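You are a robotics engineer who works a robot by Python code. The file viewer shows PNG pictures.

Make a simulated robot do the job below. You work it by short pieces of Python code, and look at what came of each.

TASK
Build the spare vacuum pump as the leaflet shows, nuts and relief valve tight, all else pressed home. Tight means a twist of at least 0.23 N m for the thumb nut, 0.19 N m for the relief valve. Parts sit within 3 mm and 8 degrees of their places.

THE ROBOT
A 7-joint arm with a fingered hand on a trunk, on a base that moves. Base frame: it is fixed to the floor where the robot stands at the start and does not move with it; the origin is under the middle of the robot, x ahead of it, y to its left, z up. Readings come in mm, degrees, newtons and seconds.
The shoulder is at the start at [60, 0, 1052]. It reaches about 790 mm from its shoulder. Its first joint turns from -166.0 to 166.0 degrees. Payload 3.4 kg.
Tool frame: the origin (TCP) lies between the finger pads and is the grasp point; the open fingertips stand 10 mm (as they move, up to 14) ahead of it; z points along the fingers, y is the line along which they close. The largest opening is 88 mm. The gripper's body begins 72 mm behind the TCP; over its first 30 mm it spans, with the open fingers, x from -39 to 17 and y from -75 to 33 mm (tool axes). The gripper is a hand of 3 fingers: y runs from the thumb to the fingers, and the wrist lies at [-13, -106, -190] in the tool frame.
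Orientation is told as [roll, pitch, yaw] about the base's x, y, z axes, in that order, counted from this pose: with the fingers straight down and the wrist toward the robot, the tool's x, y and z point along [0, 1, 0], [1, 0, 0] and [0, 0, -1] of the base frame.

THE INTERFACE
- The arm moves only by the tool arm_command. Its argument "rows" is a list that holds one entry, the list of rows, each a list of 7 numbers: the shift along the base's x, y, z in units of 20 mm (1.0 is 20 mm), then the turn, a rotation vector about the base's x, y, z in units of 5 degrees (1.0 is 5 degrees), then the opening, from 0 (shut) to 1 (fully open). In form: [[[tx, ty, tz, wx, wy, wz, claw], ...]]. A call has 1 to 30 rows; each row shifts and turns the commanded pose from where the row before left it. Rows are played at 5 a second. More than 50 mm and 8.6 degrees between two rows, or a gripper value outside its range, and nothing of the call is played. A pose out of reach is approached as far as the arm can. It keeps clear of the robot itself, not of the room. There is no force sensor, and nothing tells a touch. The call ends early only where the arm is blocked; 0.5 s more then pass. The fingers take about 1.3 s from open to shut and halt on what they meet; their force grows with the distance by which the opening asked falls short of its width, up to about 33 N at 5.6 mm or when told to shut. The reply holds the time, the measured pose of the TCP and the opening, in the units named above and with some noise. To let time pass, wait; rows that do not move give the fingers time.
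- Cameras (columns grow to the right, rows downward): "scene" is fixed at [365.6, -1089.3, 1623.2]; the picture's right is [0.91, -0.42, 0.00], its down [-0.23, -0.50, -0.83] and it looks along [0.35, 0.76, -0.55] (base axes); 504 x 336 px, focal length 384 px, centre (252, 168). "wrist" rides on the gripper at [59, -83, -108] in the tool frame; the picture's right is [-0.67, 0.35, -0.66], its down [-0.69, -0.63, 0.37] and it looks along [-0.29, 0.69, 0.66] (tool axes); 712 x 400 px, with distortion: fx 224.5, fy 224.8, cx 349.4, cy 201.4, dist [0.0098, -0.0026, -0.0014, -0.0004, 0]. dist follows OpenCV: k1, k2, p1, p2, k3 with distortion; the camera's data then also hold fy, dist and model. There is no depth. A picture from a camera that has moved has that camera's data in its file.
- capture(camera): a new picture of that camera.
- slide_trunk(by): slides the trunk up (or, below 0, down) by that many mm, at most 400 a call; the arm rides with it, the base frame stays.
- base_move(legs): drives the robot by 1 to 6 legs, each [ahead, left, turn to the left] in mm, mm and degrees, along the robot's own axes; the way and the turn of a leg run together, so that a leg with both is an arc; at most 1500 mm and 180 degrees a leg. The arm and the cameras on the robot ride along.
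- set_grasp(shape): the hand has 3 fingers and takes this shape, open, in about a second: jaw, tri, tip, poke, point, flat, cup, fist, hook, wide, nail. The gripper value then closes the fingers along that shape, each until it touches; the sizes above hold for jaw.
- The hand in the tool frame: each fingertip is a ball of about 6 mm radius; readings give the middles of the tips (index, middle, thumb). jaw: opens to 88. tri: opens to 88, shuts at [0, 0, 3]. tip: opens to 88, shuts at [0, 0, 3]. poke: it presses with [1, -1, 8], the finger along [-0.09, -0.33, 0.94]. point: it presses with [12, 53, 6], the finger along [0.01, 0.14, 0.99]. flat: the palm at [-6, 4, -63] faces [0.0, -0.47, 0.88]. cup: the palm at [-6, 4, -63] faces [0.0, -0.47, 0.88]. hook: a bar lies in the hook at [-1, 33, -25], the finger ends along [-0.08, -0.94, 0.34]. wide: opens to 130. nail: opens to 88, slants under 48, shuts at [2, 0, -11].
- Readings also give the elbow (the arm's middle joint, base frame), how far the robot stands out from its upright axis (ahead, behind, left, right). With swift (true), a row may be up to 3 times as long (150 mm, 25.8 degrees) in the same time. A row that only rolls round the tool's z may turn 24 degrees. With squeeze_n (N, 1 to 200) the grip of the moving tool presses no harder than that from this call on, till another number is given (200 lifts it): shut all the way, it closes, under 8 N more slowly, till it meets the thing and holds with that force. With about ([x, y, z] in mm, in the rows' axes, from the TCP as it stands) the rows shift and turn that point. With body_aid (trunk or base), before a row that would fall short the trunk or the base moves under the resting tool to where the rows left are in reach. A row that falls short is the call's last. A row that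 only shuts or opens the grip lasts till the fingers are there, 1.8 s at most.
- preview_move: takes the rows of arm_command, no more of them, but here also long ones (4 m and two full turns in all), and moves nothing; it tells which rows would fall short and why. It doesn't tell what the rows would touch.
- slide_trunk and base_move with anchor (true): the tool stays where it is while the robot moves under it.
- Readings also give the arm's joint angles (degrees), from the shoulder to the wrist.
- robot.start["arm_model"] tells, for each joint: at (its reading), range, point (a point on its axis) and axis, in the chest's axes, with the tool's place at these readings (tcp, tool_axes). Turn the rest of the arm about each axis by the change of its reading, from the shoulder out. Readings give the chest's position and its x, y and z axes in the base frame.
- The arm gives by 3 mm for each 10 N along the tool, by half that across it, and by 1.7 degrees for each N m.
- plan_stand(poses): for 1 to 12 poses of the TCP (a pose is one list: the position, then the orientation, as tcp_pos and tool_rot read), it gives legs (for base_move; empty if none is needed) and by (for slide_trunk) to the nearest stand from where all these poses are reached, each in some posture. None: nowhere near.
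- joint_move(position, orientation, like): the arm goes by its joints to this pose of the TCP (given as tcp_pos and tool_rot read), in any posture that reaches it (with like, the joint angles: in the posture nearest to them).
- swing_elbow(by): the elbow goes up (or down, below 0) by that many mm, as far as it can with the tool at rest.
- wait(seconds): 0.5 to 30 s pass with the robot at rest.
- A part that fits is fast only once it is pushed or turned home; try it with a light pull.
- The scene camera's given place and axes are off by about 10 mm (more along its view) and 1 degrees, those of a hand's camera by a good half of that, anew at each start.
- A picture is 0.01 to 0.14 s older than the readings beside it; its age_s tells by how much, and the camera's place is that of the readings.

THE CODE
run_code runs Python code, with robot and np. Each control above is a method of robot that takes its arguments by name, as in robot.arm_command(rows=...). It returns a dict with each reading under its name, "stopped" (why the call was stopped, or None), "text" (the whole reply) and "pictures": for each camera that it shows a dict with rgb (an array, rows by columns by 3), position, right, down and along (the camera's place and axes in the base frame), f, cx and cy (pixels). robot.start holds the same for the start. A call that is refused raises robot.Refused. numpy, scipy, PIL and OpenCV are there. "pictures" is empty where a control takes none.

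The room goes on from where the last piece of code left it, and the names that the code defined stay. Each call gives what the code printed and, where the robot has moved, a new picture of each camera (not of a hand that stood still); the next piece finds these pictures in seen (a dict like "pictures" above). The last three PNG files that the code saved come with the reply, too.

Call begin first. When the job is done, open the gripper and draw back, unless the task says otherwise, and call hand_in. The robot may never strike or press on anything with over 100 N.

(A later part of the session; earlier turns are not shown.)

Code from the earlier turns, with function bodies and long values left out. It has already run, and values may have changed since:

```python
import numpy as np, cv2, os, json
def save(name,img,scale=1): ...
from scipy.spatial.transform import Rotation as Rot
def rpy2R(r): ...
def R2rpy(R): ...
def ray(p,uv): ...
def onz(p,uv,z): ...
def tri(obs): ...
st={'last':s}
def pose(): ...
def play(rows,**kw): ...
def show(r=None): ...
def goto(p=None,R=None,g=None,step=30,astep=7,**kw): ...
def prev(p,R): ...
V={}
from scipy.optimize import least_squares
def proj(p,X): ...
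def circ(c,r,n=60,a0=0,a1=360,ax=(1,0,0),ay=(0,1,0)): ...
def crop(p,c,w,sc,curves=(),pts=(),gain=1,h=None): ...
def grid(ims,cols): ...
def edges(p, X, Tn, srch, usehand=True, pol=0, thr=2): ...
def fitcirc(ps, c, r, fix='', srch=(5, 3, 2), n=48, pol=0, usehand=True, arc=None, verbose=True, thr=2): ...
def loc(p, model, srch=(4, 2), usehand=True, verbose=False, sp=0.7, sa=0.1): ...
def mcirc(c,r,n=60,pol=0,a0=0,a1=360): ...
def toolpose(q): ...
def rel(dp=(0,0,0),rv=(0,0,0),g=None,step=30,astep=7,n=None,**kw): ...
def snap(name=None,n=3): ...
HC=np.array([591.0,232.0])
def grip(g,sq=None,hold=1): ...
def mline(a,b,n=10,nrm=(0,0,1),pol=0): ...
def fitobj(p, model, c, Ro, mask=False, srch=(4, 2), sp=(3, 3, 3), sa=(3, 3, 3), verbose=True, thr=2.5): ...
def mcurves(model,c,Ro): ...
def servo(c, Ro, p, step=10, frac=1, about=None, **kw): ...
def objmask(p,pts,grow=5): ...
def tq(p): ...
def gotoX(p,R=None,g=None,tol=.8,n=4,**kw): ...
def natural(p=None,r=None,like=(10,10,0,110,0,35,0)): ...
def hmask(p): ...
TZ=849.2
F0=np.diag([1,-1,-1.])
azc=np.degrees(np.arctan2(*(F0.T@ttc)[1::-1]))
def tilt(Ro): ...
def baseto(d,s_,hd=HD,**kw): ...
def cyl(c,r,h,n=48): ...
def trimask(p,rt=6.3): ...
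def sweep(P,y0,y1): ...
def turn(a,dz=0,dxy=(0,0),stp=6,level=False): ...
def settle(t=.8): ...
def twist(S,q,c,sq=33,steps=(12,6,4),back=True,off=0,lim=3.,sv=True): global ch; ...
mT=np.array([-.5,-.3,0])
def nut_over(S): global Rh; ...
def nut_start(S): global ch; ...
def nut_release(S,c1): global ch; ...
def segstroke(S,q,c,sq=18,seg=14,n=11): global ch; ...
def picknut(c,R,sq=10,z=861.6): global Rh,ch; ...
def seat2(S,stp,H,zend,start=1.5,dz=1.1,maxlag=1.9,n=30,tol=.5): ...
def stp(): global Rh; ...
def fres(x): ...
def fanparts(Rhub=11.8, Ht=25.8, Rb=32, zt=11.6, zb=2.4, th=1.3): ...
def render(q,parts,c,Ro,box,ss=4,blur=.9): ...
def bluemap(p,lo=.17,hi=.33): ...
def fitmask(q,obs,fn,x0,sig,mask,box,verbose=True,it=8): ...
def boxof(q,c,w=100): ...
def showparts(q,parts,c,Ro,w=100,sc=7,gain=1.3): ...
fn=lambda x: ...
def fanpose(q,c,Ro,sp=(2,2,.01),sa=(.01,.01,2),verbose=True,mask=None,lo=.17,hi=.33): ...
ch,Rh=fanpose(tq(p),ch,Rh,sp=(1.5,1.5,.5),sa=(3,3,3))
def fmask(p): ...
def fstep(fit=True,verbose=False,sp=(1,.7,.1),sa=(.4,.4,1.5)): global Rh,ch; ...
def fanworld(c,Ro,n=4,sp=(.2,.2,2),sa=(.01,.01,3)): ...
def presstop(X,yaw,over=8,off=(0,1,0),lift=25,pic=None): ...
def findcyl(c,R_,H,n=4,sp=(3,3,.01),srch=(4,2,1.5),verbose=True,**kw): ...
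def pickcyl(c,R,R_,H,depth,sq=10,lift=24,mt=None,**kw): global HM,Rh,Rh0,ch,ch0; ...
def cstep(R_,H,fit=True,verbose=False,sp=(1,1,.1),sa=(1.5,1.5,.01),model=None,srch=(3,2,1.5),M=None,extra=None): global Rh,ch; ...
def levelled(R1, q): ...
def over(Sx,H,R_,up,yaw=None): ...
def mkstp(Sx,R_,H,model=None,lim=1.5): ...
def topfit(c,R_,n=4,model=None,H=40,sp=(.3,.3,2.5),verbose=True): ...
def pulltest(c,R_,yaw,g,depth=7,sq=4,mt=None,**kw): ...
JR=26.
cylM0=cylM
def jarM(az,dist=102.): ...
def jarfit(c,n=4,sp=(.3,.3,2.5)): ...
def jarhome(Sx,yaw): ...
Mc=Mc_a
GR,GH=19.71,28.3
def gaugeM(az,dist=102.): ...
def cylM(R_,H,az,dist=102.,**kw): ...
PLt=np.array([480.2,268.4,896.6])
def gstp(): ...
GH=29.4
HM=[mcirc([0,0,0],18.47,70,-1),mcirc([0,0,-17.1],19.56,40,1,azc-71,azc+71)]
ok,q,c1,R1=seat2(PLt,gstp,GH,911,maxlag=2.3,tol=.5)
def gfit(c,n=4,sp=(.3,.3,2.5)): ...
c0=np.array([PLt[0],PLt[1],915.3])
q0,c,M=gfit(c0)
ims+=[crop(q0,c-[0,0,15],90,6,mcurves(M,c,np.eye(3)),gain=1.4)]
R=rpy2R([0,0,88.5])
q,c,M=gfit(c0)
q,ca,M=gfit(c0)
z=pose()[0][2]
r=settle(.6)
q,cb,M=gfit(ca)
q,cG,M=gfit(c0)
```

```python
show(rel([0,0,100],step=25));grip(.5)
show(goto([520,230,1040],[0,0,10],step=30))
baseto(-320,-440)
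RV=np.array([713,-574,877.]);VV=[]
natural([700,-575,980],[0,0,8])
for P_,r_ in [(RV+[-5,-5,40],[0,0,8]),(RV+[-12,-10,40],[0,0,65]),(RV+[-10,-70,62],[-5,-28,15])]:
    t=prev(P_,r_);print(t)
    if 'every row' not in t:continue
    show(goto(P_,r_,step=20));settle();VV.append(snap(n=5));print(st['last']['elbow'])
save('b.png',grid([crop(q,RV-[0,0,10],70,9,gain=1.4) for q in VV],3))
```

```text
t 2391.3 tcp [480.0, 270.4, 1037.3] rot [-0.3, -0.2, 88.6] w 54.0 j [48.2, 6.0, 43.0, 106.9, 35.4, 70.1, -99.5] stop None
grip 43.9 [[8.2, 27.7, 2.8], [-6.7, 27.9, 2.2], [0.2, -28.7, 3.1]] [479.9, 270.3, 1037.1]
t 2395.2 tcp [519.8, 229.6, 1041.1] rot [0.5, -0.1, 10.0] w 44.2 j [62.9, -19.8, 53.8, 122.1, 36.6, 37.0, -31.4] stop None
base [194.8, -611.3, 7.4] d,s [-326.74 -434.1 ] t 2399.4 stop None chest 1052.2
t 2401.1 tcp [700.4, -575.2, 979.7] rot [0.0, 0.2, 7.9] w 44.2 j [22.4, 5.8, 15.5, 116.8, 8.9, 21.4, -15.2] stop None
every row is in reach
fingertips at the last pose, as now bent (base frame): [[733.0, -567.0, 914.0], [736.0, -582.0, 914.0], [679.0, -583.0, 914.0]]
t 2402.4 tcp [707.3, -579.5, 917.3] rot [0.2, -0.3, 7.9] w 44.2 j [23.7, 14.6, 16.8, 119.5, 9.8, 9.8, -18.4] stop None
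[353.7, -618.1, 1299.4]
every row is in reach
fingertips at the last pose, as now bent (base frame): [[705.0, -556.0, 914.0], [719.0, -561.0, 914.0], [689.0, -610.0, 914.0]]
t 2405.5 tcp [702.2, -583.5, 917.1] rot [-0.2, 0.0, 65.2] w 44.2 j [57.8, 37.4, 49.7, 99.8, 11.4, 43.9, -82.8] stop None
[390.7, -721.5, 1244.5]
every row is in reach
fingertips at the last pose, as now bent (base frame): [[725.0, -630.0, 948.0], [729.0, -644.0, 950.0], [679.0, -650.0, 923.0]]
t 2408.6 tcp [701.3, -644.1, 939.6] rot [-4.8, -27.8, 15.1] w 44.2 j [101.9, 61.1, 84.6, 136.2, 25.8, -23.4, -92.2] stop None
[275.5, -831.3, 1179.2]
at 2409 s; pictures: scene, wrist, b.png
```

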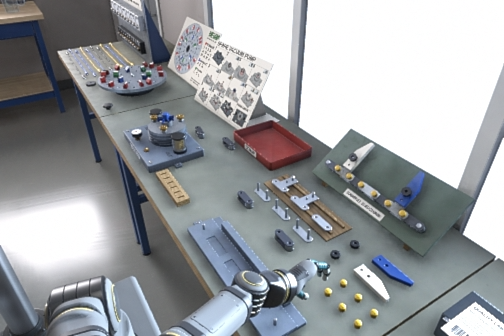

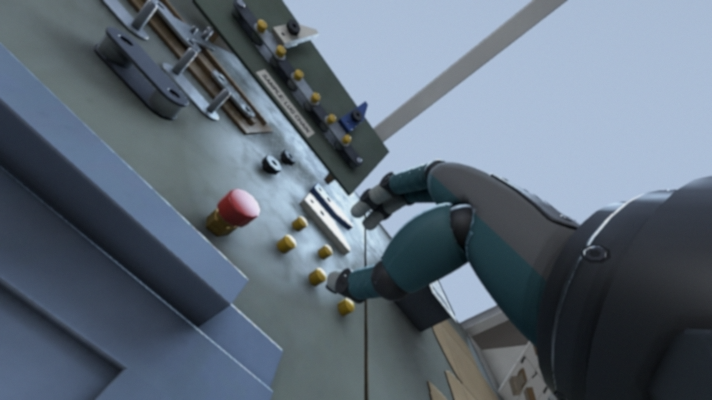

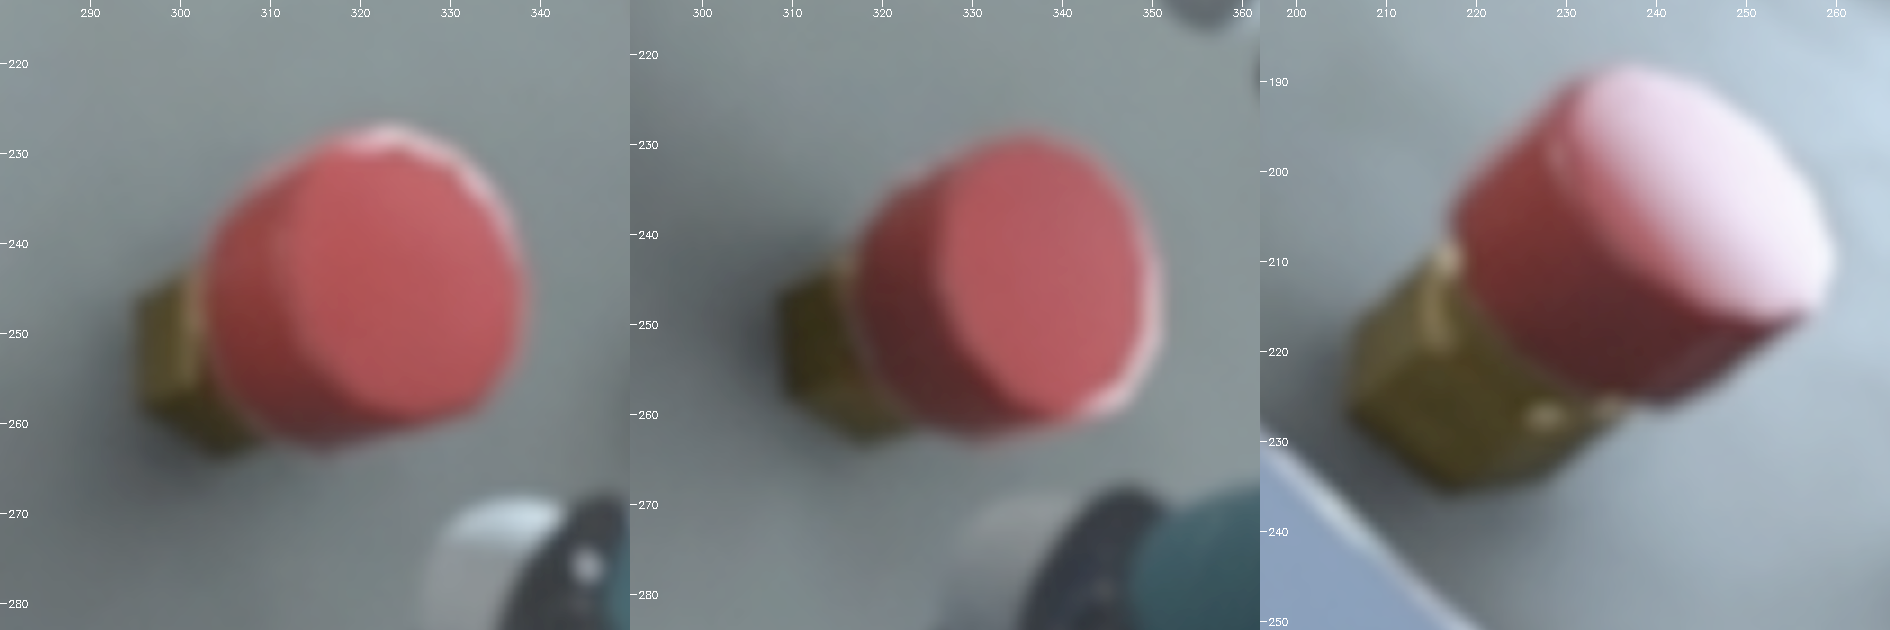

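```python
show(rel([0,0,60],step=20));natural([705,-575,980],[0,0,8])
X,e=tri(list(zip(VV,[(325,243.5),(338.7,244.5),(244,202.5)])));print(X,e)
def redch(p):
    q=dict(p);f=p['rgb'].astype(np.float32)+3;g=np.clip(128+400*(f[...,0]-f[...,1])/(f[...,0]+f[...,1]),0,255);q['rgb']=np.dstack([g]*3);return q
xt=fitcirc(VV,X,13,srch=(3,2,1.2),arc='far')
xn=fitcirc(VV,xt[:3]-[0,0,14],xt[3],fix='xyr',srch=(3,2,1.5),arc='near')
hx=[tri([(VV[0],a),(VV[2],b)]) for a,b in [((295,258),(205.5,226)),((304,264),(217,235.7))]];print(hx)
print([onz(VV[2],u,TZ)-xt[:3] for u in [(205.5,226),(217,235.7),(227,234)]],[onz(VV[0],u,TZ)-xt[:3] for u in [(295,246),(295,258),(304,264)]],[onz(VV[1],u,TZ)-xt[:3] for u in [(308.3,247),(309.5,257.5),(318,263.3)]])
cu=[circ(xt[:3],xt[3]),circ(xn[:3],xn[3]),circ([xt[0],xt[1],TZ],11)]
save('b.png',grid([crop(q,RV-[0,0,10],70,9,cu,gain=1.4) for q in VV],3))
```

```text
t 2410.6 tcp [702.9, -644.3, 998.6] rot [-4.9, -27.7, 15.1] w 44.2 j [108.1, 47.1, 94.9, 133.9, 39.3, -14.4, -91.1] stop None
t 2413.3 tcp [707.1, -574.6, 980.6] rot [-0.1, -0.1, 8.0] w 44.2 j [27.9, 6.9, 21.7, 115.7, 5.8, 21.2, -12.7] stop None
[ 713.   -573.32  883.37] [0.6, 0.9, 0.9]
  circle [ 711.29 -574.05  886.06   12.08] n 135 med 0.33
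  circle [ 711.29 -574.05  871.32   12.08] n 104 med 0.47
[(array([ 700.73, -569.8 ,  853.43]), [0.1, 0.1]), (array([ 703.75, -580.  ,  852.49]), [0.4, 0.4])]
[array([ -5.99,   5.21, -36.86]), array([ -3.56,  -5.64, -36.86]), array([  5.69,  -8.26, -36.86])] [array([ -0.6 ,  10.43, -36.86]), array([ -8.47,   3.28, -36.86]), array([ -6.16,  -6.61, -36.86])] [array([ -6.99,   3.56, -36.86]), array([ -4.36,  -5.77, -36.86]), array([  5.41,  -9.19, -36.86])]
at 2413 s; pictures: scene, wrist, b.png
```

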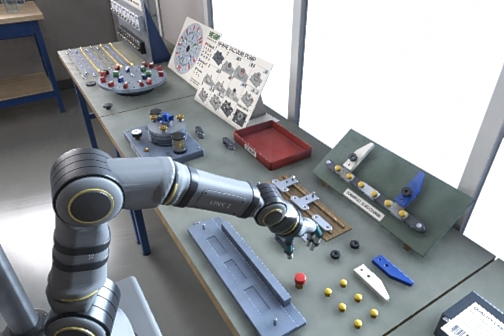

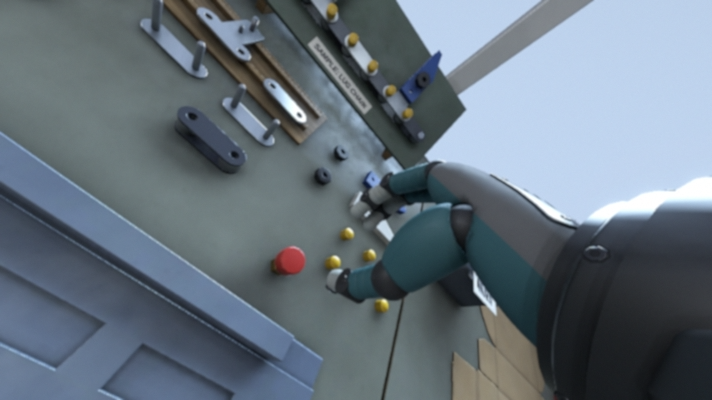

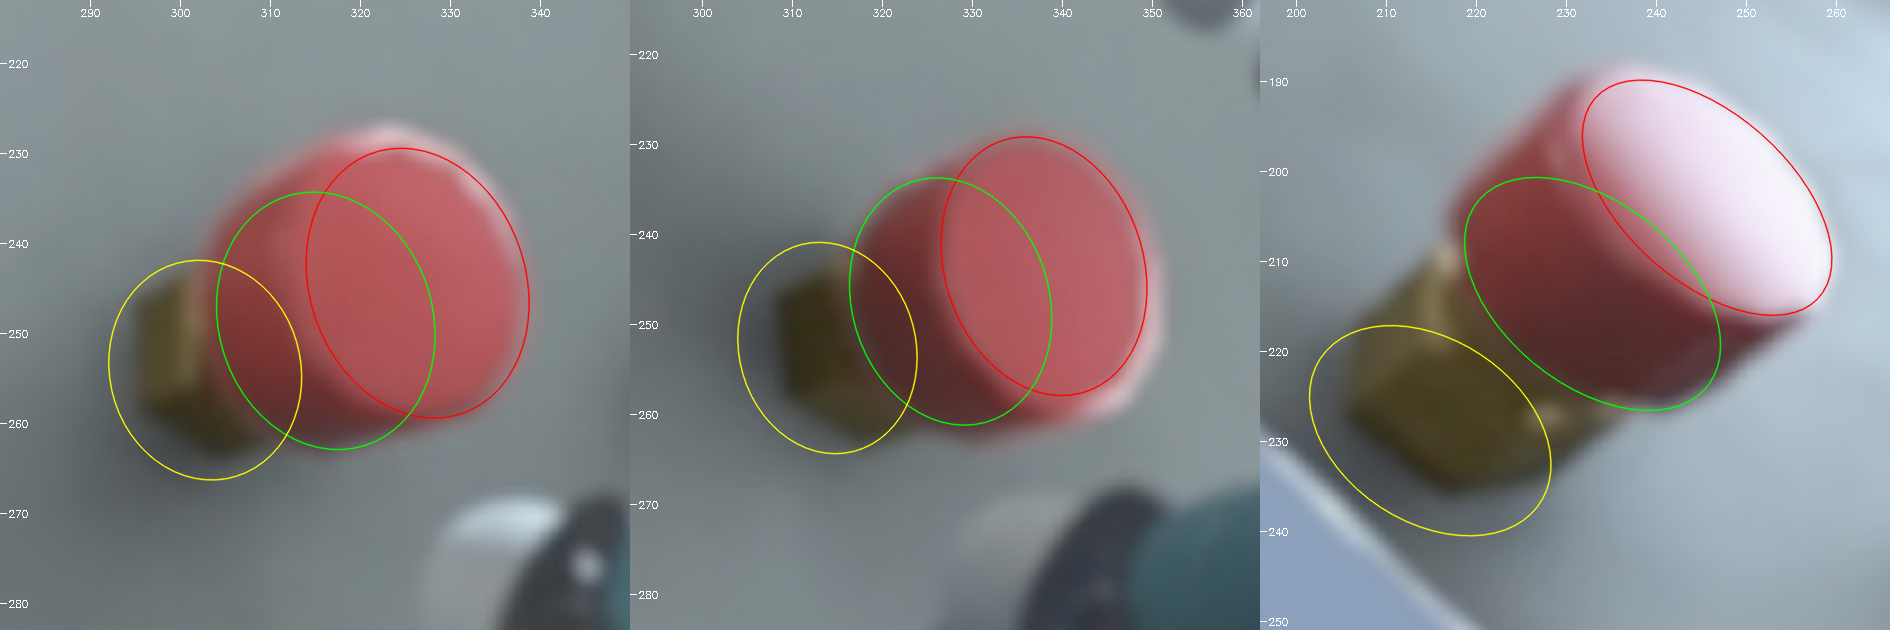

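```python
def valveM(az,Rc=13.2,hc=14,zh=31,Rx=11,ph=0,dist=102.):
    da=np.degrees(np.arccos(Rc/dist));M=[mcirc([0,0,0],Rc,40,0,az+da,az+360-da),mcirc([0,0,0],Rc-.2,24,0,az-da+15,az+da-15),mcirc([0,0,-hc],Rc-.3,28,0,az-da+10,az+da-10)]
    for s_ in(-1,1):
        a=np.radians(az+s_*da);U=np.array([np.cos(a),np.sin(a),0]);zz=np.linspace(-2,-hc+2,6)
        M.append((U*Rc+np.outer(zz,[0,0,1]),np.tile(U,(6,1)),np.tile([0,0,1.],(6,1)),0))
    for k in range(6):
        a0=ph+60*k
        if abs((a0+30-az+180)%360-180)<72:
            A=np.array([np.cos(np.radians(a0))*Rx,np.sin(np.radians(a0))*Rx,-zh]);B=np.array([np.cos(np.radians(a0+60))*Rx,np.sin(np.radians(a0+60))*Rx,-zh])
            M.append(mline(A*.88+B*.12,A*.12+B*.88,9,pol=1))
    return M
def fitparam(ps,build,x0,sig,srch=(3,2,1.5),sv=.6):
    x0=np.r_[x0,np.zeros(3*len(ps))].astype(float);sig=np.r_[sig,[sv]*3*len(ps)];x=x0.copy();n0=len(x)-3*len(ps)
    for sr in srch:
        xs=x.copy();E=[]
        for i,q in enumerate(ps):
            E.append([edges(q,X+x[n0+3*i:n0+3*i+3],(U,T),sr,hmask(q),pol,1.5)[:3] for X,U,T,pol in build(x,xs,q)])
        def rr(x):return np.concatenate([((proj(q,m[0]+x[n0+3*i:n0+3*i+3])-e)*n).sum(1)[ok] for i,q in enumerate(ps) for m,(e,n,ok) in zip(build(x,xs,q),E[i])])
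        def res(x):
            r=rr(x);return np.r_[np.sign(r)*np.sqrt(np.log1p((r/.35)**2))*.6,(x-x0)/sig]
        x=least_squares(res,x).x
    r=rr(x);print(x[:n0],x[n0:],'med %.2f'%np.median(abs(r)),len(r));return x
def vbuild(x,xs,q):
    v=q['position']-xs[:3];az=np.degrees(np.arctan2(v[1],v[0]));Ms=valveM(az,*xs[3:8],dist=np.linalg.norm(v[:2]));M=valveM(az,*x[3:8],dist=np.linalg.norm(v[:2]))
    if len(M)!=len(Ms):M=Ms
    return [(m[0]+x[:3],)+m[1:] for m in M]
xv=fitparam(VV,vbuild,[712,-573.7,884,13.1,14,31,11,42],[2,2,2,.5,2,2,1,10])
save('b.png',grid([crop(q,RV-[0,0,10],70,9,[m[0]+xv[8+3*i:11+3*i] for m in vbuild(xv,xv,q)],gain=1.4) for i,q in enumerate(VV)],3))
```

```text
[ 712.4  -573.51  884.42   13.     14.05   33.9    10.41   43.55] [-0.45  0.09 -0.24  0.71 -0.4  -0.33 -0.22  0.32  0.61] med 0.23 356
at 2413 s; pictures: b.png
```

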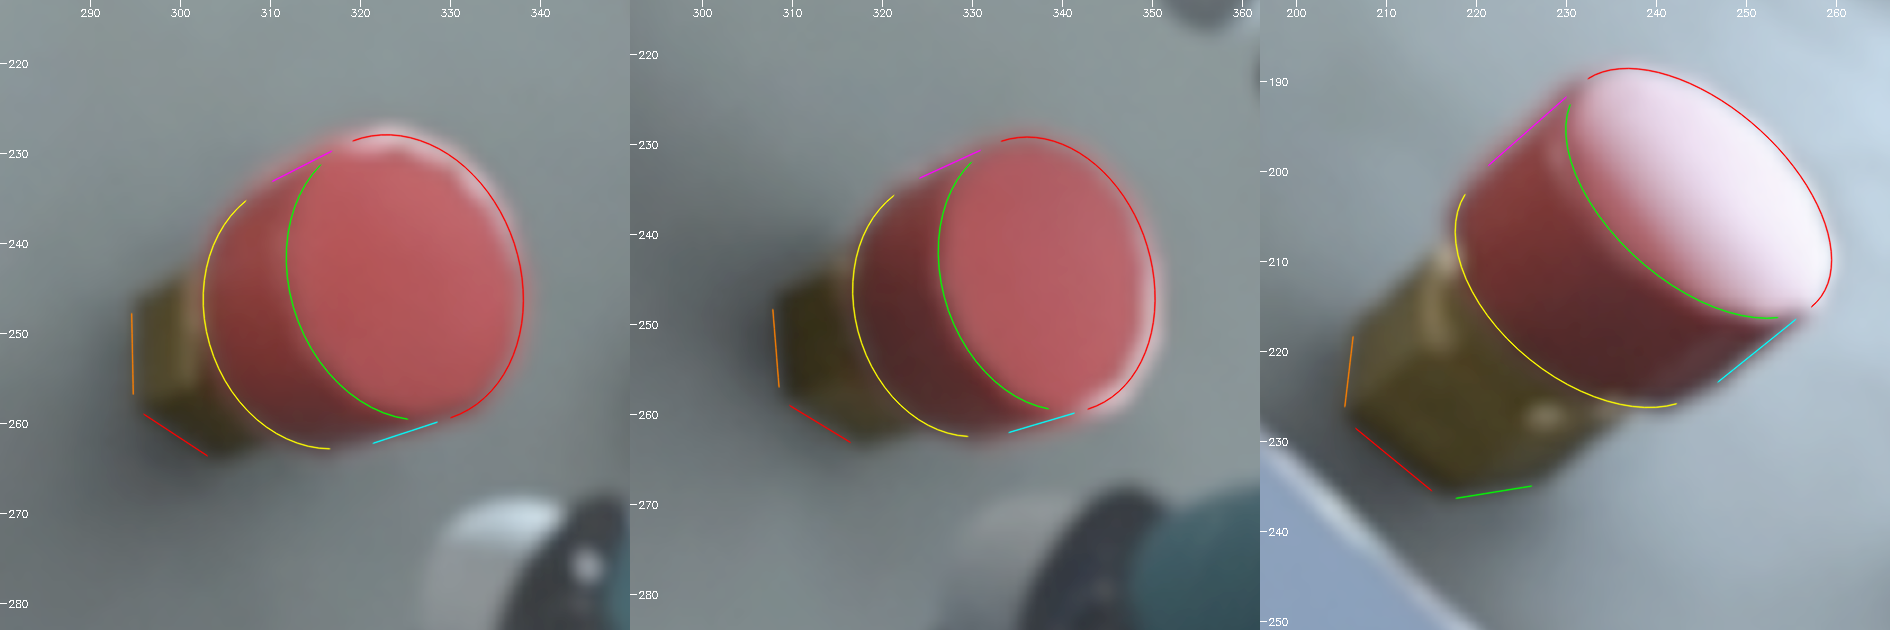

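```python
VR,VH=13.01,35.2
R=rpy2R([0,0,8]);Ro=R@F0;hd=np.degrees(np.arctan2(Ro[1,0],Ro[0,0]));print(azc,hd)
vph={'w':43.55,'h':43.55-hd}
def cylM(R_,H,az,dist=102.,**kw):
    if R_==VR:return valveM(az,13.0,14.05,33.9,10.41,vph['h'] if az==azc else vph['w'],dist)
    return jarM(az,dist) if R_==JR else gaugeM(az,dist) if R_==GR else cylM0(R_,H,az,dist=dist,**kw)
cV=np.array([712.4,-573.5,884.4]);grip(.45)
t=cV-R@mT;t[2]=905;show(gotoX(t,R,step=20,n=1));settle(.5)
p,cV,M=findcyl(cV,VR,VH);print(cV)
pickcyl(cV,R,VR,VH,4.2,sq=11,lift=32)
```

```text
53.10875776330442 98.0
grip 39.0 [[6.8, 26.3, 3.9], [-7.4, 25.8, 5.2], [0.2, -25.8, 2.1]] [707.0, -574.7, 980.3]
t 2416.2 tcp [712.2, -573.4, 906.9] rot [-0.1, 0.0, 8.0] w 39.9 j [22.9, 17.2, 17.3, 118.5, 0.2, 8.3, -9.0] stop None
  obj d [ 0.13 -0.04 -0.   -0.    0.   -0.  ] n 99 inl 66 med 0.21
[ 712.53 -573.54  884.4 ]
in tool [ 0.98 -1.23 -3.64]
in tool [-0.14 -0.38 -2.91]
in tool [-0.72 -0.05 -4.55]
  obj d [ 0.15 -0.38  0.04 -0.97 -1.29  0.  ] n 86 inl 62 med 0.22
  ring [-0.57 -0.43 -4.51] tilt [-0.97 -1.29  0.  ]
grip 21.2 [[8.2, 15.4, 4.5], [-7.5, 15.9, 3.5], [0.3, -19.1, 1.8]] [712.2, -573.6, 880.3]
grip 19.2 [[8.6, 14.2, 3.7], [-7.5, 15.9, 3.5], [1.3, -18.1, 1.5]] [712.2, -573.6, 880.4]
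[[8.6, 14.2, 3.7], [-7.5, 15.9, 3.5], [1.3, -18.1, 1.5]] 19.2
  obj d [ 0.33 -2.32  0.29 -1.05 -2.57  0.  ] n 50 inl 37 med 0.19
  ring [-0.38 -2.37 -4.26] tilt [-1.05 -2.57  0.  ]
at 2427 s; pictures: scene, wrist, a.png
```

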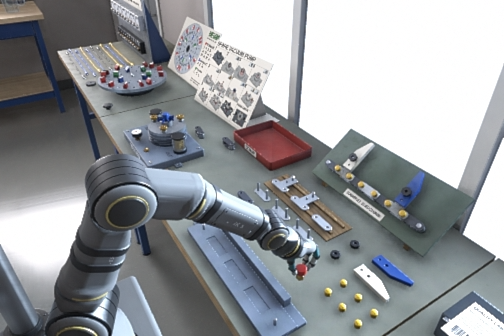

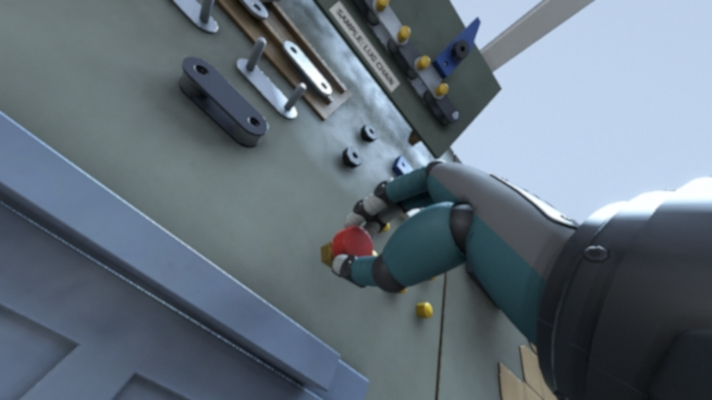

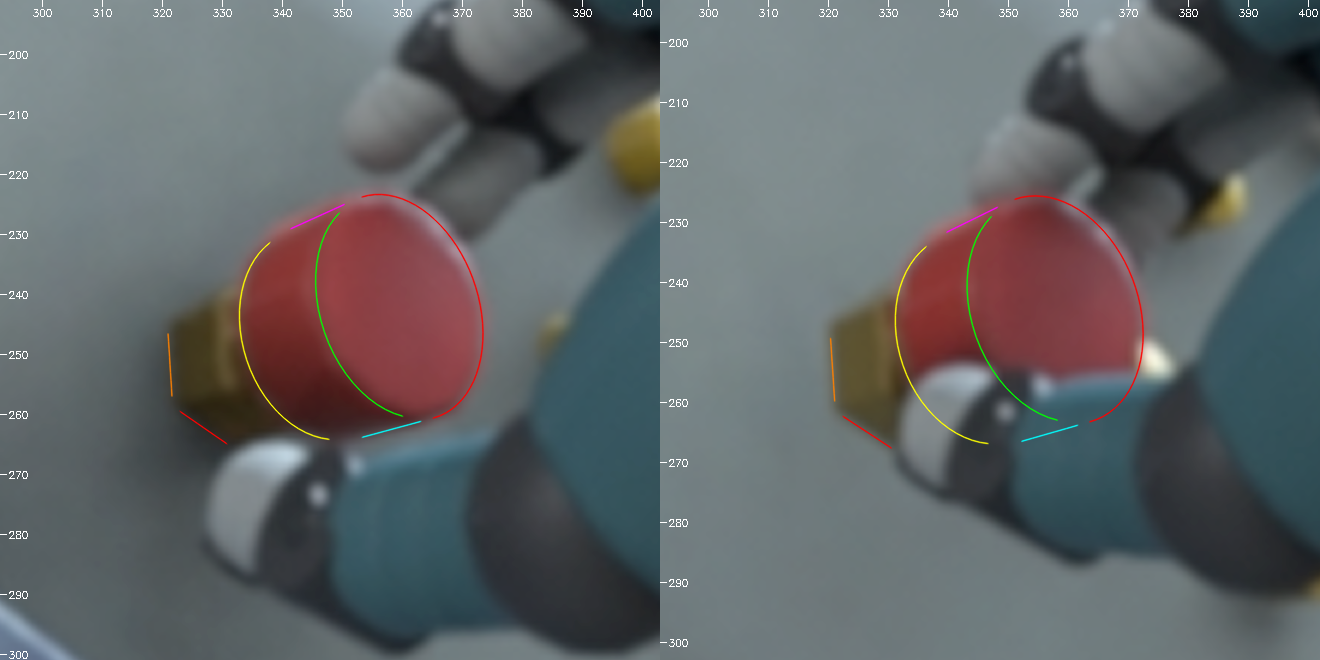

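```python
TT=[]
def addtips():TT.append(np.array(st['last']['fingertips']))
addtips();show(goto([700,-570,980],step=15));addtips();show(goto([600,-520,1040],[0,0,30],step=25));addtips()
baseto(-345,-440);addtips();baseto(-345,300);addtips()
natural([493,169,1030],[0,0,30]);addtips();print(np.mean(TT,0))
q=tq(V['fan4']);print(V['fan4']['tips'])
for nm,u in [('tip',(358,211)),('dip',(365,199)),('mid',(377,192)),('pip',(388,183)),('prox',(410,176)),('mcp',(437,167))]:
    o,v=ray(q,u);print(nm,[(o+v*(x-o[0])/v[0]).round(0) for x in (7,11)])
for nm,u in [('ttip',(337,275)),('tip',(346,279)),('tmid',(362,281)),('tkn',(385,281)),('tb',(420,245))]:
    o,v=ray(q,u);print(nm,[(o+v*(x-o[0])/v[0]).round(0) for x in (0,4)])
save('a.png',crop(V['fan4'],(385,230),150,6,gain=1.3))
```

```text
t 2428.4 tcp [697.7, -568.8, 982.0] rot [0.4, 0.0, 8.0] w 20.0 j [29.3, 5.4, 23.4, 117.4, 7.4, 21.2, -13.3] stop None
t 2430.0 tcp [602.7, -520.7, 1039.3] rot [0.1, 0.1, 29.9] w 20.0 j [25.9, -17.8, 19.4, 128.1, 35.8, 40.4, -50.0] stop None
base [182.8, -620.4, 7.5] d,s [-339.82 -441.57] t 2431.2 stop None chest 1051.1
base [82.6, 122.9, 7.4] d,s [-342.8   308.45] t 2435.3 stop None chest 1051.8
t 2437.4 tcp [493.5, 170.0, 1029.8] rot [-0.3, -0.2, 29.9] w 19.2 j [-29.0, -18.1, -35.9, 127.8, 13.4, 35.2, -40.1] stop None
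[[  7.27  14.7    3.12]
 [ -6.98  15.45   3.1 ]
 [  1.13 -18.7    2.72]]
[[6.8, 23.5, 2.8], [-6.8, 24.3, 3.2], [-0.3, -25.5, 2.8]]
tip [array([ 7., 27.,  3.]), array([11., 19., -5.])]
dip [array([ 7., 41.,  1.]), array([11., 32., -7.])]
mid [array([  7.,  42., -12.]), array([ 11.,  33., -19.])]
pip [array([  7.,  47., -22.]), array([ 11.,  38., -28.])]
prox [array([  7.,  40., -43.]), array([ 11.,  31., -48.])]
mcp [array([  7.,  33., -64.]), array([ 11.,  25., -67.])]
ttip [array([  0., -25.,   4.]), array([  4., -29.,  -3.])]
tip [array([  0., -30.,  -7.]), array([  4., -34., -13.])]
tmid [array([  0., -33., -22.]), array([  4., -37., -28.])]
tkn [array([  0., -36., -39.]), array([  4., -39., -43.])]
tb [array([  0., -19., -56.]), array([  4., -23., -59.])]
at 2437 s; pictures: scene, wrist, a.png
```

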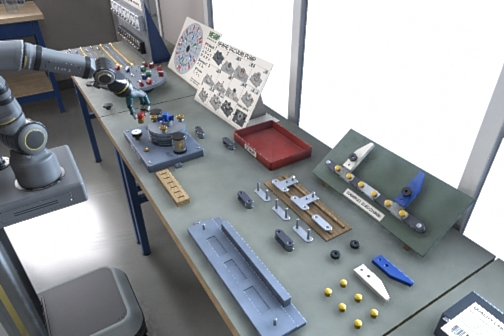

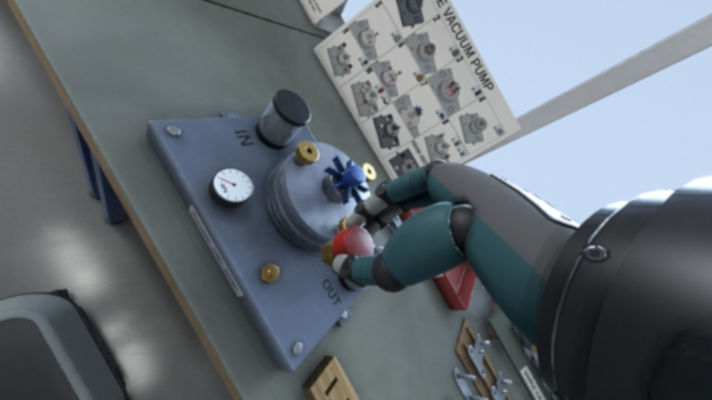

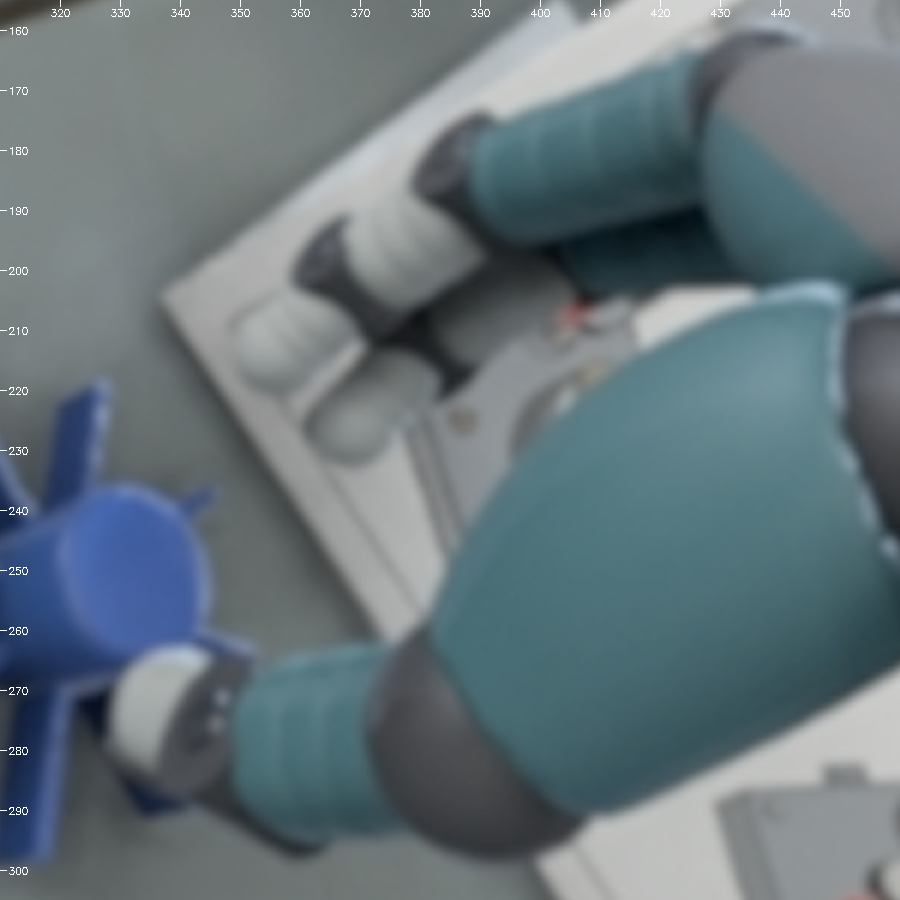

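```python
print(np.linalg.norm(Mc[0][0][:,:2]-HC[:2],axis=1).mean())
PRt=np.array([493.1,168.8,894.6]);sweep([PRt[0],PRt[1],917],-25,-112)
ch0[2]=-3.0;VH=34.1;ch=ch+np.array([-.75,1.05,1.26]);BI=Rot.from_rotvec([-.9,-1.2,0],degrees=True).as_matrix()
show(goto([PRt[0],PRt[1],1010],[0,0,-28],step=20))
show(goto([PRt[0],PRt[1],965],[0,0,-28],step=15));settle(.6)
HM=valveM(azc,13.1,14.15,34.1,10.5,vph['h'])
def vstp(verbose=False,sp=(.7,.7,.05),sa=(.7,.7,1),srch=(2,1.5)):return cstep(11,VH,fit=True,sp=sp,sa=sa,srch=srch,verbose=verbose)
q,c1,R1=vstp(True,(1.5,1.5,.05),(2,2,3),(3,2,1.5));print(c1-R1[:,2]*VH-PRt)
Rw=levelled(R1,q);servo(PRt+[0,0,14]+Rw[:,2]*VH,Rw,q,step=8);settle(.6)
q,c1,R1=vstp(True);print(c1-R1[:,2]*VH-PRt,tilt(R1));show()
save('a.png',grid([crop(q,c1-[0,0,28],100,7,mcurves(HM,c1,R1)+[circ(PRt,3.7),circ(c1-R1[:,2]*VH,4)],gain=1.4),crop(q,(290,200),280,2.5,[m[0] for m in Mc])],2))
```

```text
70.00014285721574
[np.float64(493.1), np.float64(168.8), 917] -25 -112 n0 3 every row is in reach
t 2439.8 tcp [494.0, 167.5, 1011.1] rot [0.0, 0.0, -27.8] w 19.2 j [10.7, -13.9, 18.3, 130.6, -32.8, 39.0, 64.7] stop None
t 2441.1 tcp [491.8, 168.8, 963.6] rot [0.5, 0.0, -27.7] w 19.1 j [13.3, -9.3, 21.9, 135.8, -42.6, 32.0, 76.9] stop None
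  obj d [-0.82  0.64 -0.    0.58  0.98 -0.19] n 48 inl 32 med 0.17
  ring [-1.95 -0.68 -3.  ] tilt [-0.48 -1.58 -0.2 ]
  loc [-0.44 -0.02 -0.19 -0.    0.04  0.  ] n 144 inl 106 med 0.25
[-3.35 -1.97 37.89]
  obj d [ 0.21  0.21 -0.    0.01  0.16  0.21] n 45 inl 30 med 0.3
  ring [-1.74 -0.47 -3.  ] tilt [-0.46 -1.42  0.01]
  loc [-0.45 -0.17 -0.33  0.01  0.05 -0.03] n 126 inl 92 med 0.2
[-0.06  0.95 13.93] 1.1309981226030463
t 2443.6 tcp [494.8, 171.8, 940.0] rot [0.4, 0.0, -28.2] w 18.8 j [14.6, -4.8, 24.3, 136.7, -51.6, 30.3, 87.4] stop None
at 2444 s; pictures: scene, wrist, a.png
```

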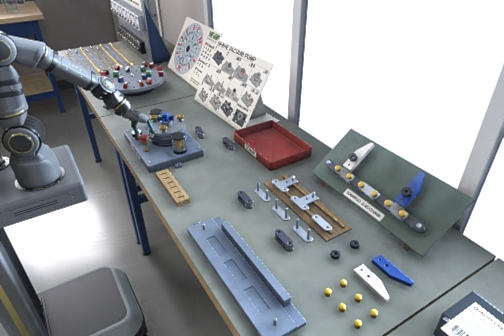

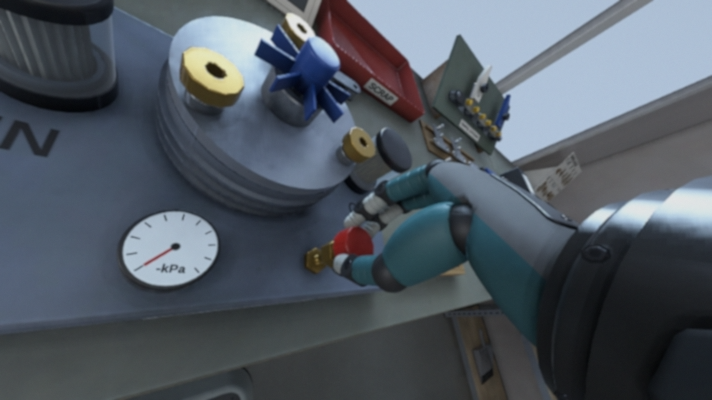

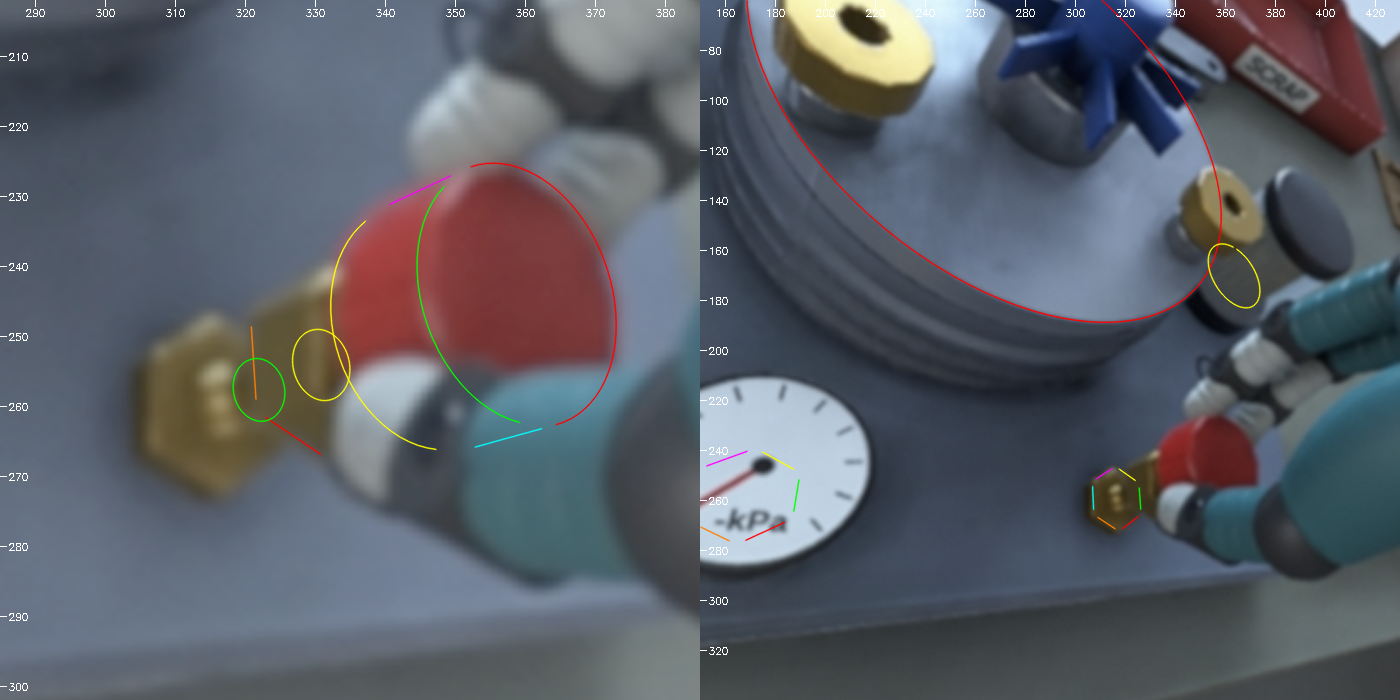

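```python
Mc_b=Mc
Mc=[Mc_b[0]]+[m for m in Mc_b[1:] if np.linalg.norm(m[0].mean(0)[:2]-PRt[:2])<15]+[mcirc([480.25,268.55,914.9],18.47,50,-1)];print(len(Mc))
HM=HM[:5];RhV=Rot.from_rotvec([-.47,-1.5,0],degrees=True).as_matrix()@F0
def vstp(verbose=False,sp=(.8,.8,.05),sa=(.05,.05,.01),srch=(2,1.5)):
    global Rh
    Rh=RhV.copy();return cstep(11,VH,fit=True,sp=sp,sa=sa,srch=srch,verbose=verbose)
q,c1,R1=vstp(True);print(c1-R1[:,2]*VH-PRt)
rel([0,-.7,-8],step=3);settle(.5)
ok,q,c1,R1=seat2(PRt,vstp,VH,PRt[2]+VH-5,maxlag=2.0,tol=.45);show();print(c1,tilt(R1),st['last']['fingertips'])
q,c2,R2=cstep(11,VH,sp=(1,1,1),sa=(2,2,.01),verbose=True);print(c2-R2[:,2]*VH-PRt)
save('a.png',crop(q,c1-[0,0,20],90,8,mcurves(HM,c1,R1)+[circ(PRt,3.7),circ(c1-R1[:,2]*VH,4)],gain=1.4))
```

```text
8
  obj d [-0.04  0.35  0.   -0.   -0.   -0.  ] n 30 inl 23 med 0.24
  ring [-1.78 -0.12 -3.  ] tilt [-0.47 -1.5   0.  ]
  loc [-0.42 -0.03 -0.33 -0.01  0.06 -0.06] n 146 inl 109 med 0.18
[ 0.16  0.77 13.97]
  e 0.72 -0.52 up 6.01 lag 0.0 [-1.79 -0.09 -3.  ]
  e 0.14 0.03 up 4.88 lag 0.0 [-1.79 -0.05 -3.  ]
  e 0.63 0.13 up 3.61 lag 0.0 [-1.74  0.   -3.  ]
  e 0.27 -0.21 up 2.79 lag 0.0 [-1.81 -0.08 -3.  ]
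  e -1.09 -0.73 up 1.39 lag 0.0 [-1.95 -0.07 -3.  ]
  e -0.11 0.75 up 1.76 lag 0.0 [-1.94 -0.15 -3.  ]
  e 0.37 -0.65 up 0.78 lag 0.0 [-1.99 -0.13 -3.  ]
  e 0.66 -0.48 up 0.80 lag 0.0 [-1.72  0.04 -3.  ]
  e 0.46 0.98 up 1.56 lag 0.0 [-1.74 -0.01 -3.  ]
  e 0.35 0.10 up 1.32 lag 0.0 [-1.79 -0.1  -3.  ]
  e -0.80 -0.12 up 0.20 lag 0.0 [-1.72 -0.16 -3.  ]
  e -0.15 0.01 up 0.08 lag 0.0 [-1.78 -0.2  -3.  ]
  e -0.14 -0.18 up -1.15 lag 0.0 [-2.27 -0.33 -3.  ]
  e 0.19 -0.17 up -1.46 lag 0.8 [-2.3  -0.29 -3.  ]
  e 0.06 0.27 up -2.90 lag 0.3 [-2.24 -0.36 -3.  ]
  e 0.17 0.40 up -3.78 lag 1.1 [-1.96 -0.38 -3.  ]
  e 0.21 0.10 up -4.06 lag 2.3 [-2.18 -0.16 -3.  ]
resist
t 2456.7 tcp [494.3, 171.0, 922.3] rot [0.4, -0.1, -28.2] w 19.1 j [15.0, -1.5, 24.9, 137.8, -59.7, 28.8, 95.8] stop None
[493.34 169.6  924.63] 1.1765755184542752 [[7.3, 13.8, 4.2], [-6.6, 16.0, 2.7], [-0.3, -18.0, 2.4]]
  obj d [-0.35 -0.53 -0.64  0.76  3.57 -0.  ] n 34 inl 29 med 0.1
  ring [-2.53 -0.68 -3.64] tilt [0.3  2.06 0.  ]
  loc [ 0.31  0.31 -0.25  0.05  0.04 -0.06] n 114 inl 76 med 0.31
[ 0.19  2.12 -3.4 ]
at 2457 s; pictures: scene, wrist, a.png
```

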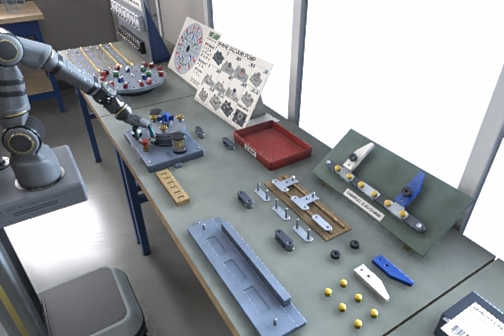

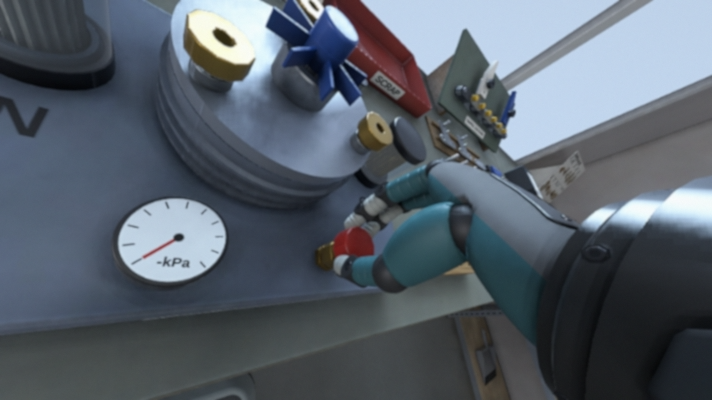

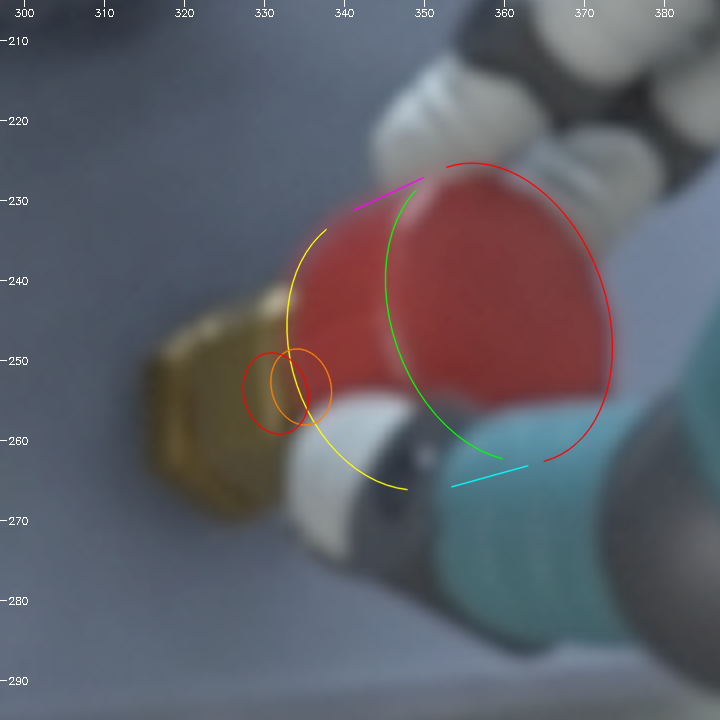

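```python
P,Rr=toolpose(q);ch=Rr.T@(np.array([PRt[0],PRt[1],c1[2]])-P);print(ch);ims=[]
for i in range(3):
    r=turn(-27,dz=-.1,stp=5,level=(i==0));p=snap(n=2);print(r['tcp_pos'],r['tool_rot'],r['fingertips'],r['stopped'],st['last']['elbow']);ims.append(crop(p,(345,245),90,5,gain=1.4))
    if r['stopped']:break
grip(.46,hold=1)
def vfit(z0,n=3,free=.25,verbose=False):
    p=snap(n=n);c=np.array([PRt[0],PRt[1],z0]);q=loc(p,Mc,usehand=objmask(p,cyl(c,13,34,16),2)|trimask(p),sp=.45,sa=.05)
    v=q['position']-c;M=valveM(np.degrees(np.arctan2(v[1],v[0])),13.1,14.15,34.1,10.5,0,np.linalg.norm(v[:2]))[:5]
    c,_=fitobj(q,M,c,np.eye(3),mask=trimask(p),srch=(3,2,1.5),sp=(free,free,2),sa=(.01,.01,.01),thr=1.5,verbose=verbose)
    return q,c,M
q,c,M=vfit(925,free=1,verbose=True);print(c-PRt,toolpose(q)[0]-PRt);ims.append(crop(q,c-[0,0,15],90,5,mcurves(M,c,np.eye(3)),gain=1.4))
save('a.png',grid(ims,4))
```

```text
[-3.    0.01 -3.  ]
[495.4, 169.0, 921.4] [-0.1, -0.2, -54.7] [[6.2, 13.3, 4.7], [-7.3, 15.0, 3.0], [-0.3, -18.0, 2.4]] None [204.0, 138.8, 1305.9]
[496.3, 168.6, 922.0] [0.0, -0.3, -82.0] [[6.2, 13.3, 4.7], [-7.7, 16.0, 3.1], [-0.4, -17.9, 1.7]] None [249.0, 143.3, 1291.7]
[495.8, 168.2, 920.5] [-0.1, -0.3, -109.0] [[6.7, 13.7, 4.1], [-7.7, 16.0, 3.1], [0.6, -17.4, 2.3]] None [282.7, 146.5, 1275.2]
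grip 40.9 [[7.6, 25.7, 2.9], [-7.1, 27.0, 3.1], [-0.4, -26.6, 2.0]] [496.7, 166.7, 920.3]
  obj d [ 0.48  0.75  0.25 -0.   -0.   -0.  ] n 72 inl 48 med 0.28
[ 0.48  0.75 30.65] [ 2.79 -1.1  25.1 ]
at 2463 s; pictures: scene, wrist, a.png
```

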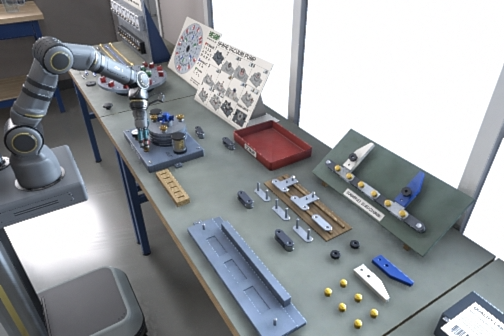

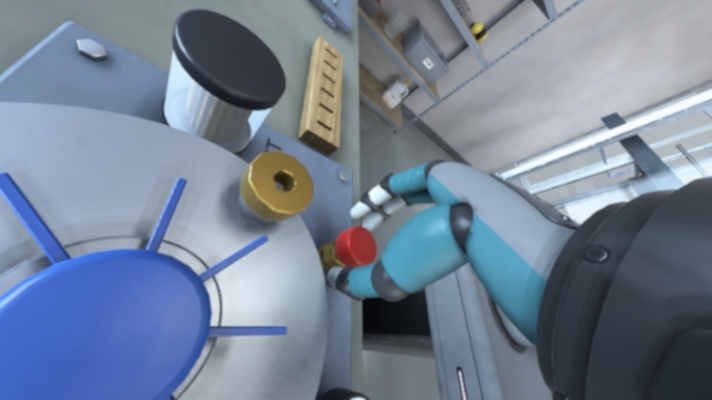

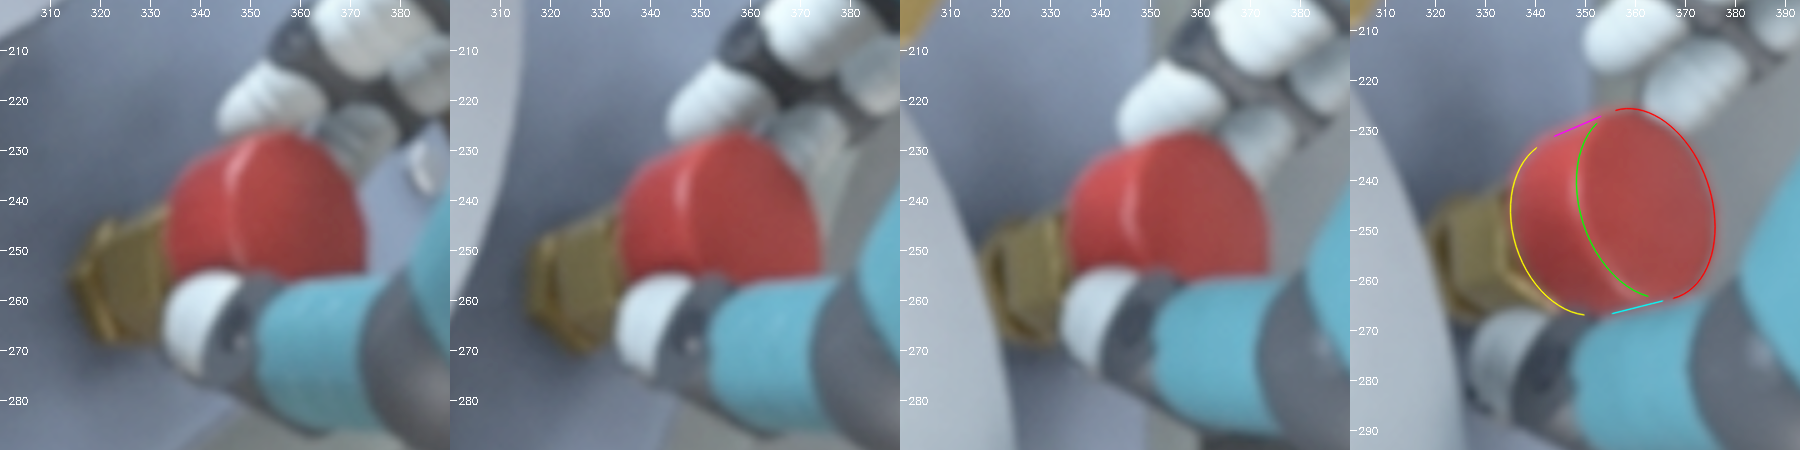

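```python
mV=np.array([-.6,-.2,-3.5])
def vlocp(c,n=2,loose=False):
    p=snap(n=n);return loc(p,Mc,usehand=objmask(p,cyl(c,13,34,16),2)|trimask(p),**(dict(sp=2,sa=.6,srch=(4,2,1.5)) if loose else dict(sp=.45,sa=.05)))
def valign(q,c,yaw=-25,off=0,tol=.7):
    for i in range(3):
        P,Rr=toolpose(q);Rn=rpy2R([0,0,yaw]);t=np.array([PRt[0],PRt[1],c[2]+off])-Rn@mV
        if np.linalg.norm(t-P)<tol and abs(R2rpy(Rr)[2]-yaw)<1.5:break
        rel((t-P)*(1 if i==0 else .7),Rot.from_matrix(Rn@Rr.T).as_rotvec(degrees=True),step=4);rel();q=vlocp(c)
    return q,t-toolpose(q)[0]
def vstroke(q,c,ang=75,sq=12):
    global ch
    ch=mV.copy();q,e=valign(q,c,off=.5)
    st['g']=0;r=play([[0,0,0,0,0,0,0]]*2,squeeze_n=sq)
    r=turn(-ang,dz=-.3,stp=7);t1=np.array(r['fingertips']);dev=np.linalg.norm((np.array(r['tcp_pos'])+rpy2R(r['tool_rot'])@mV-PRt)[:2]);sp_=r['stopped']
    st['g']=.43;play([[0,0,0,0,0,0,.43]]*2);turn(ang,stp=8)
    q,c,M=vfit(c[2]-.25);print('e',e.round(1),'dev %.1f th %.1f'%(dev,t1[2,0]),sp_,'t',st['last']['time'],'top',(c-PRt).round(2))
    return q,c,M,dev,t1[2,0]
P,Rr=toolpose(q);rel((np.array([PRt[0],PRt[1],c[2]])-Rr@mV-P),step=3);ch=mV.copy();st['g']=.43
turn(84,stp=8);show();q,c,M=vfit(c[2],verbose=True);print(c-PRt);ims=[crop(q,c-[0,0,15],80,5,mcurves(M,c,np.eye(3)),gain=1.4)]
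for i in range(7):
    q,c,M,dev,th=vstroke(q,c);ims.append(crop(q,c-[0,0,15],80,5,gain=1.4))
    if dev>3 or th<-2.6:break
save('a.png',grid(ims,4))
```

```text
t 2467.0 tcp [494.5, 166.8, 922.5] rot [0.0, -0.4, -24.8] w 38.6 j [11.6, -2.5, 20.3, 139.0, -60.6, 26.1, 92.8] stop None
  obj d [-0.2   0.19 -1.48  0.   -0.   -0.  ] n 74 inl 43 med 0.35
[-0.2   0.19 29.17]
e [0.3 0.1 0.1] dev 0.6 th -0.6 None t 2476.4 top [-0.25  0.01 28.71]
e [ 0.3  0.3 -0.2] dev 0.8 th 0.0 None t 2487.2 top [-0.37  0.01 28.72]
e [ 0.1 -0.3 -0.4] dev 1.7 th -0.4 None t 2495.5 top [-0.25  0.12 28.43]
e [ 0.2 -0.1 -0.4] dev 0.9 th -0.7 None t 2503.9 top [-0.36  0.12 28.12]
e [ 0.4 -1.2 -0.1] dev 2.7 th -0.5 None t 2515.4 top [-0.34  0.1  27.82]
e [-0.1  0.1  0.3] dev 0.5 th -0.1 None t 2526.2 top [-0.4  -0.05 27.68]
e [ 0.3 -0.2 -0.2] dev 0.9 th 0.3 None t 2537.0 top [-0.22  0.09 27.15]
at 2537 s; pictures: scene, wrist, a.png
```

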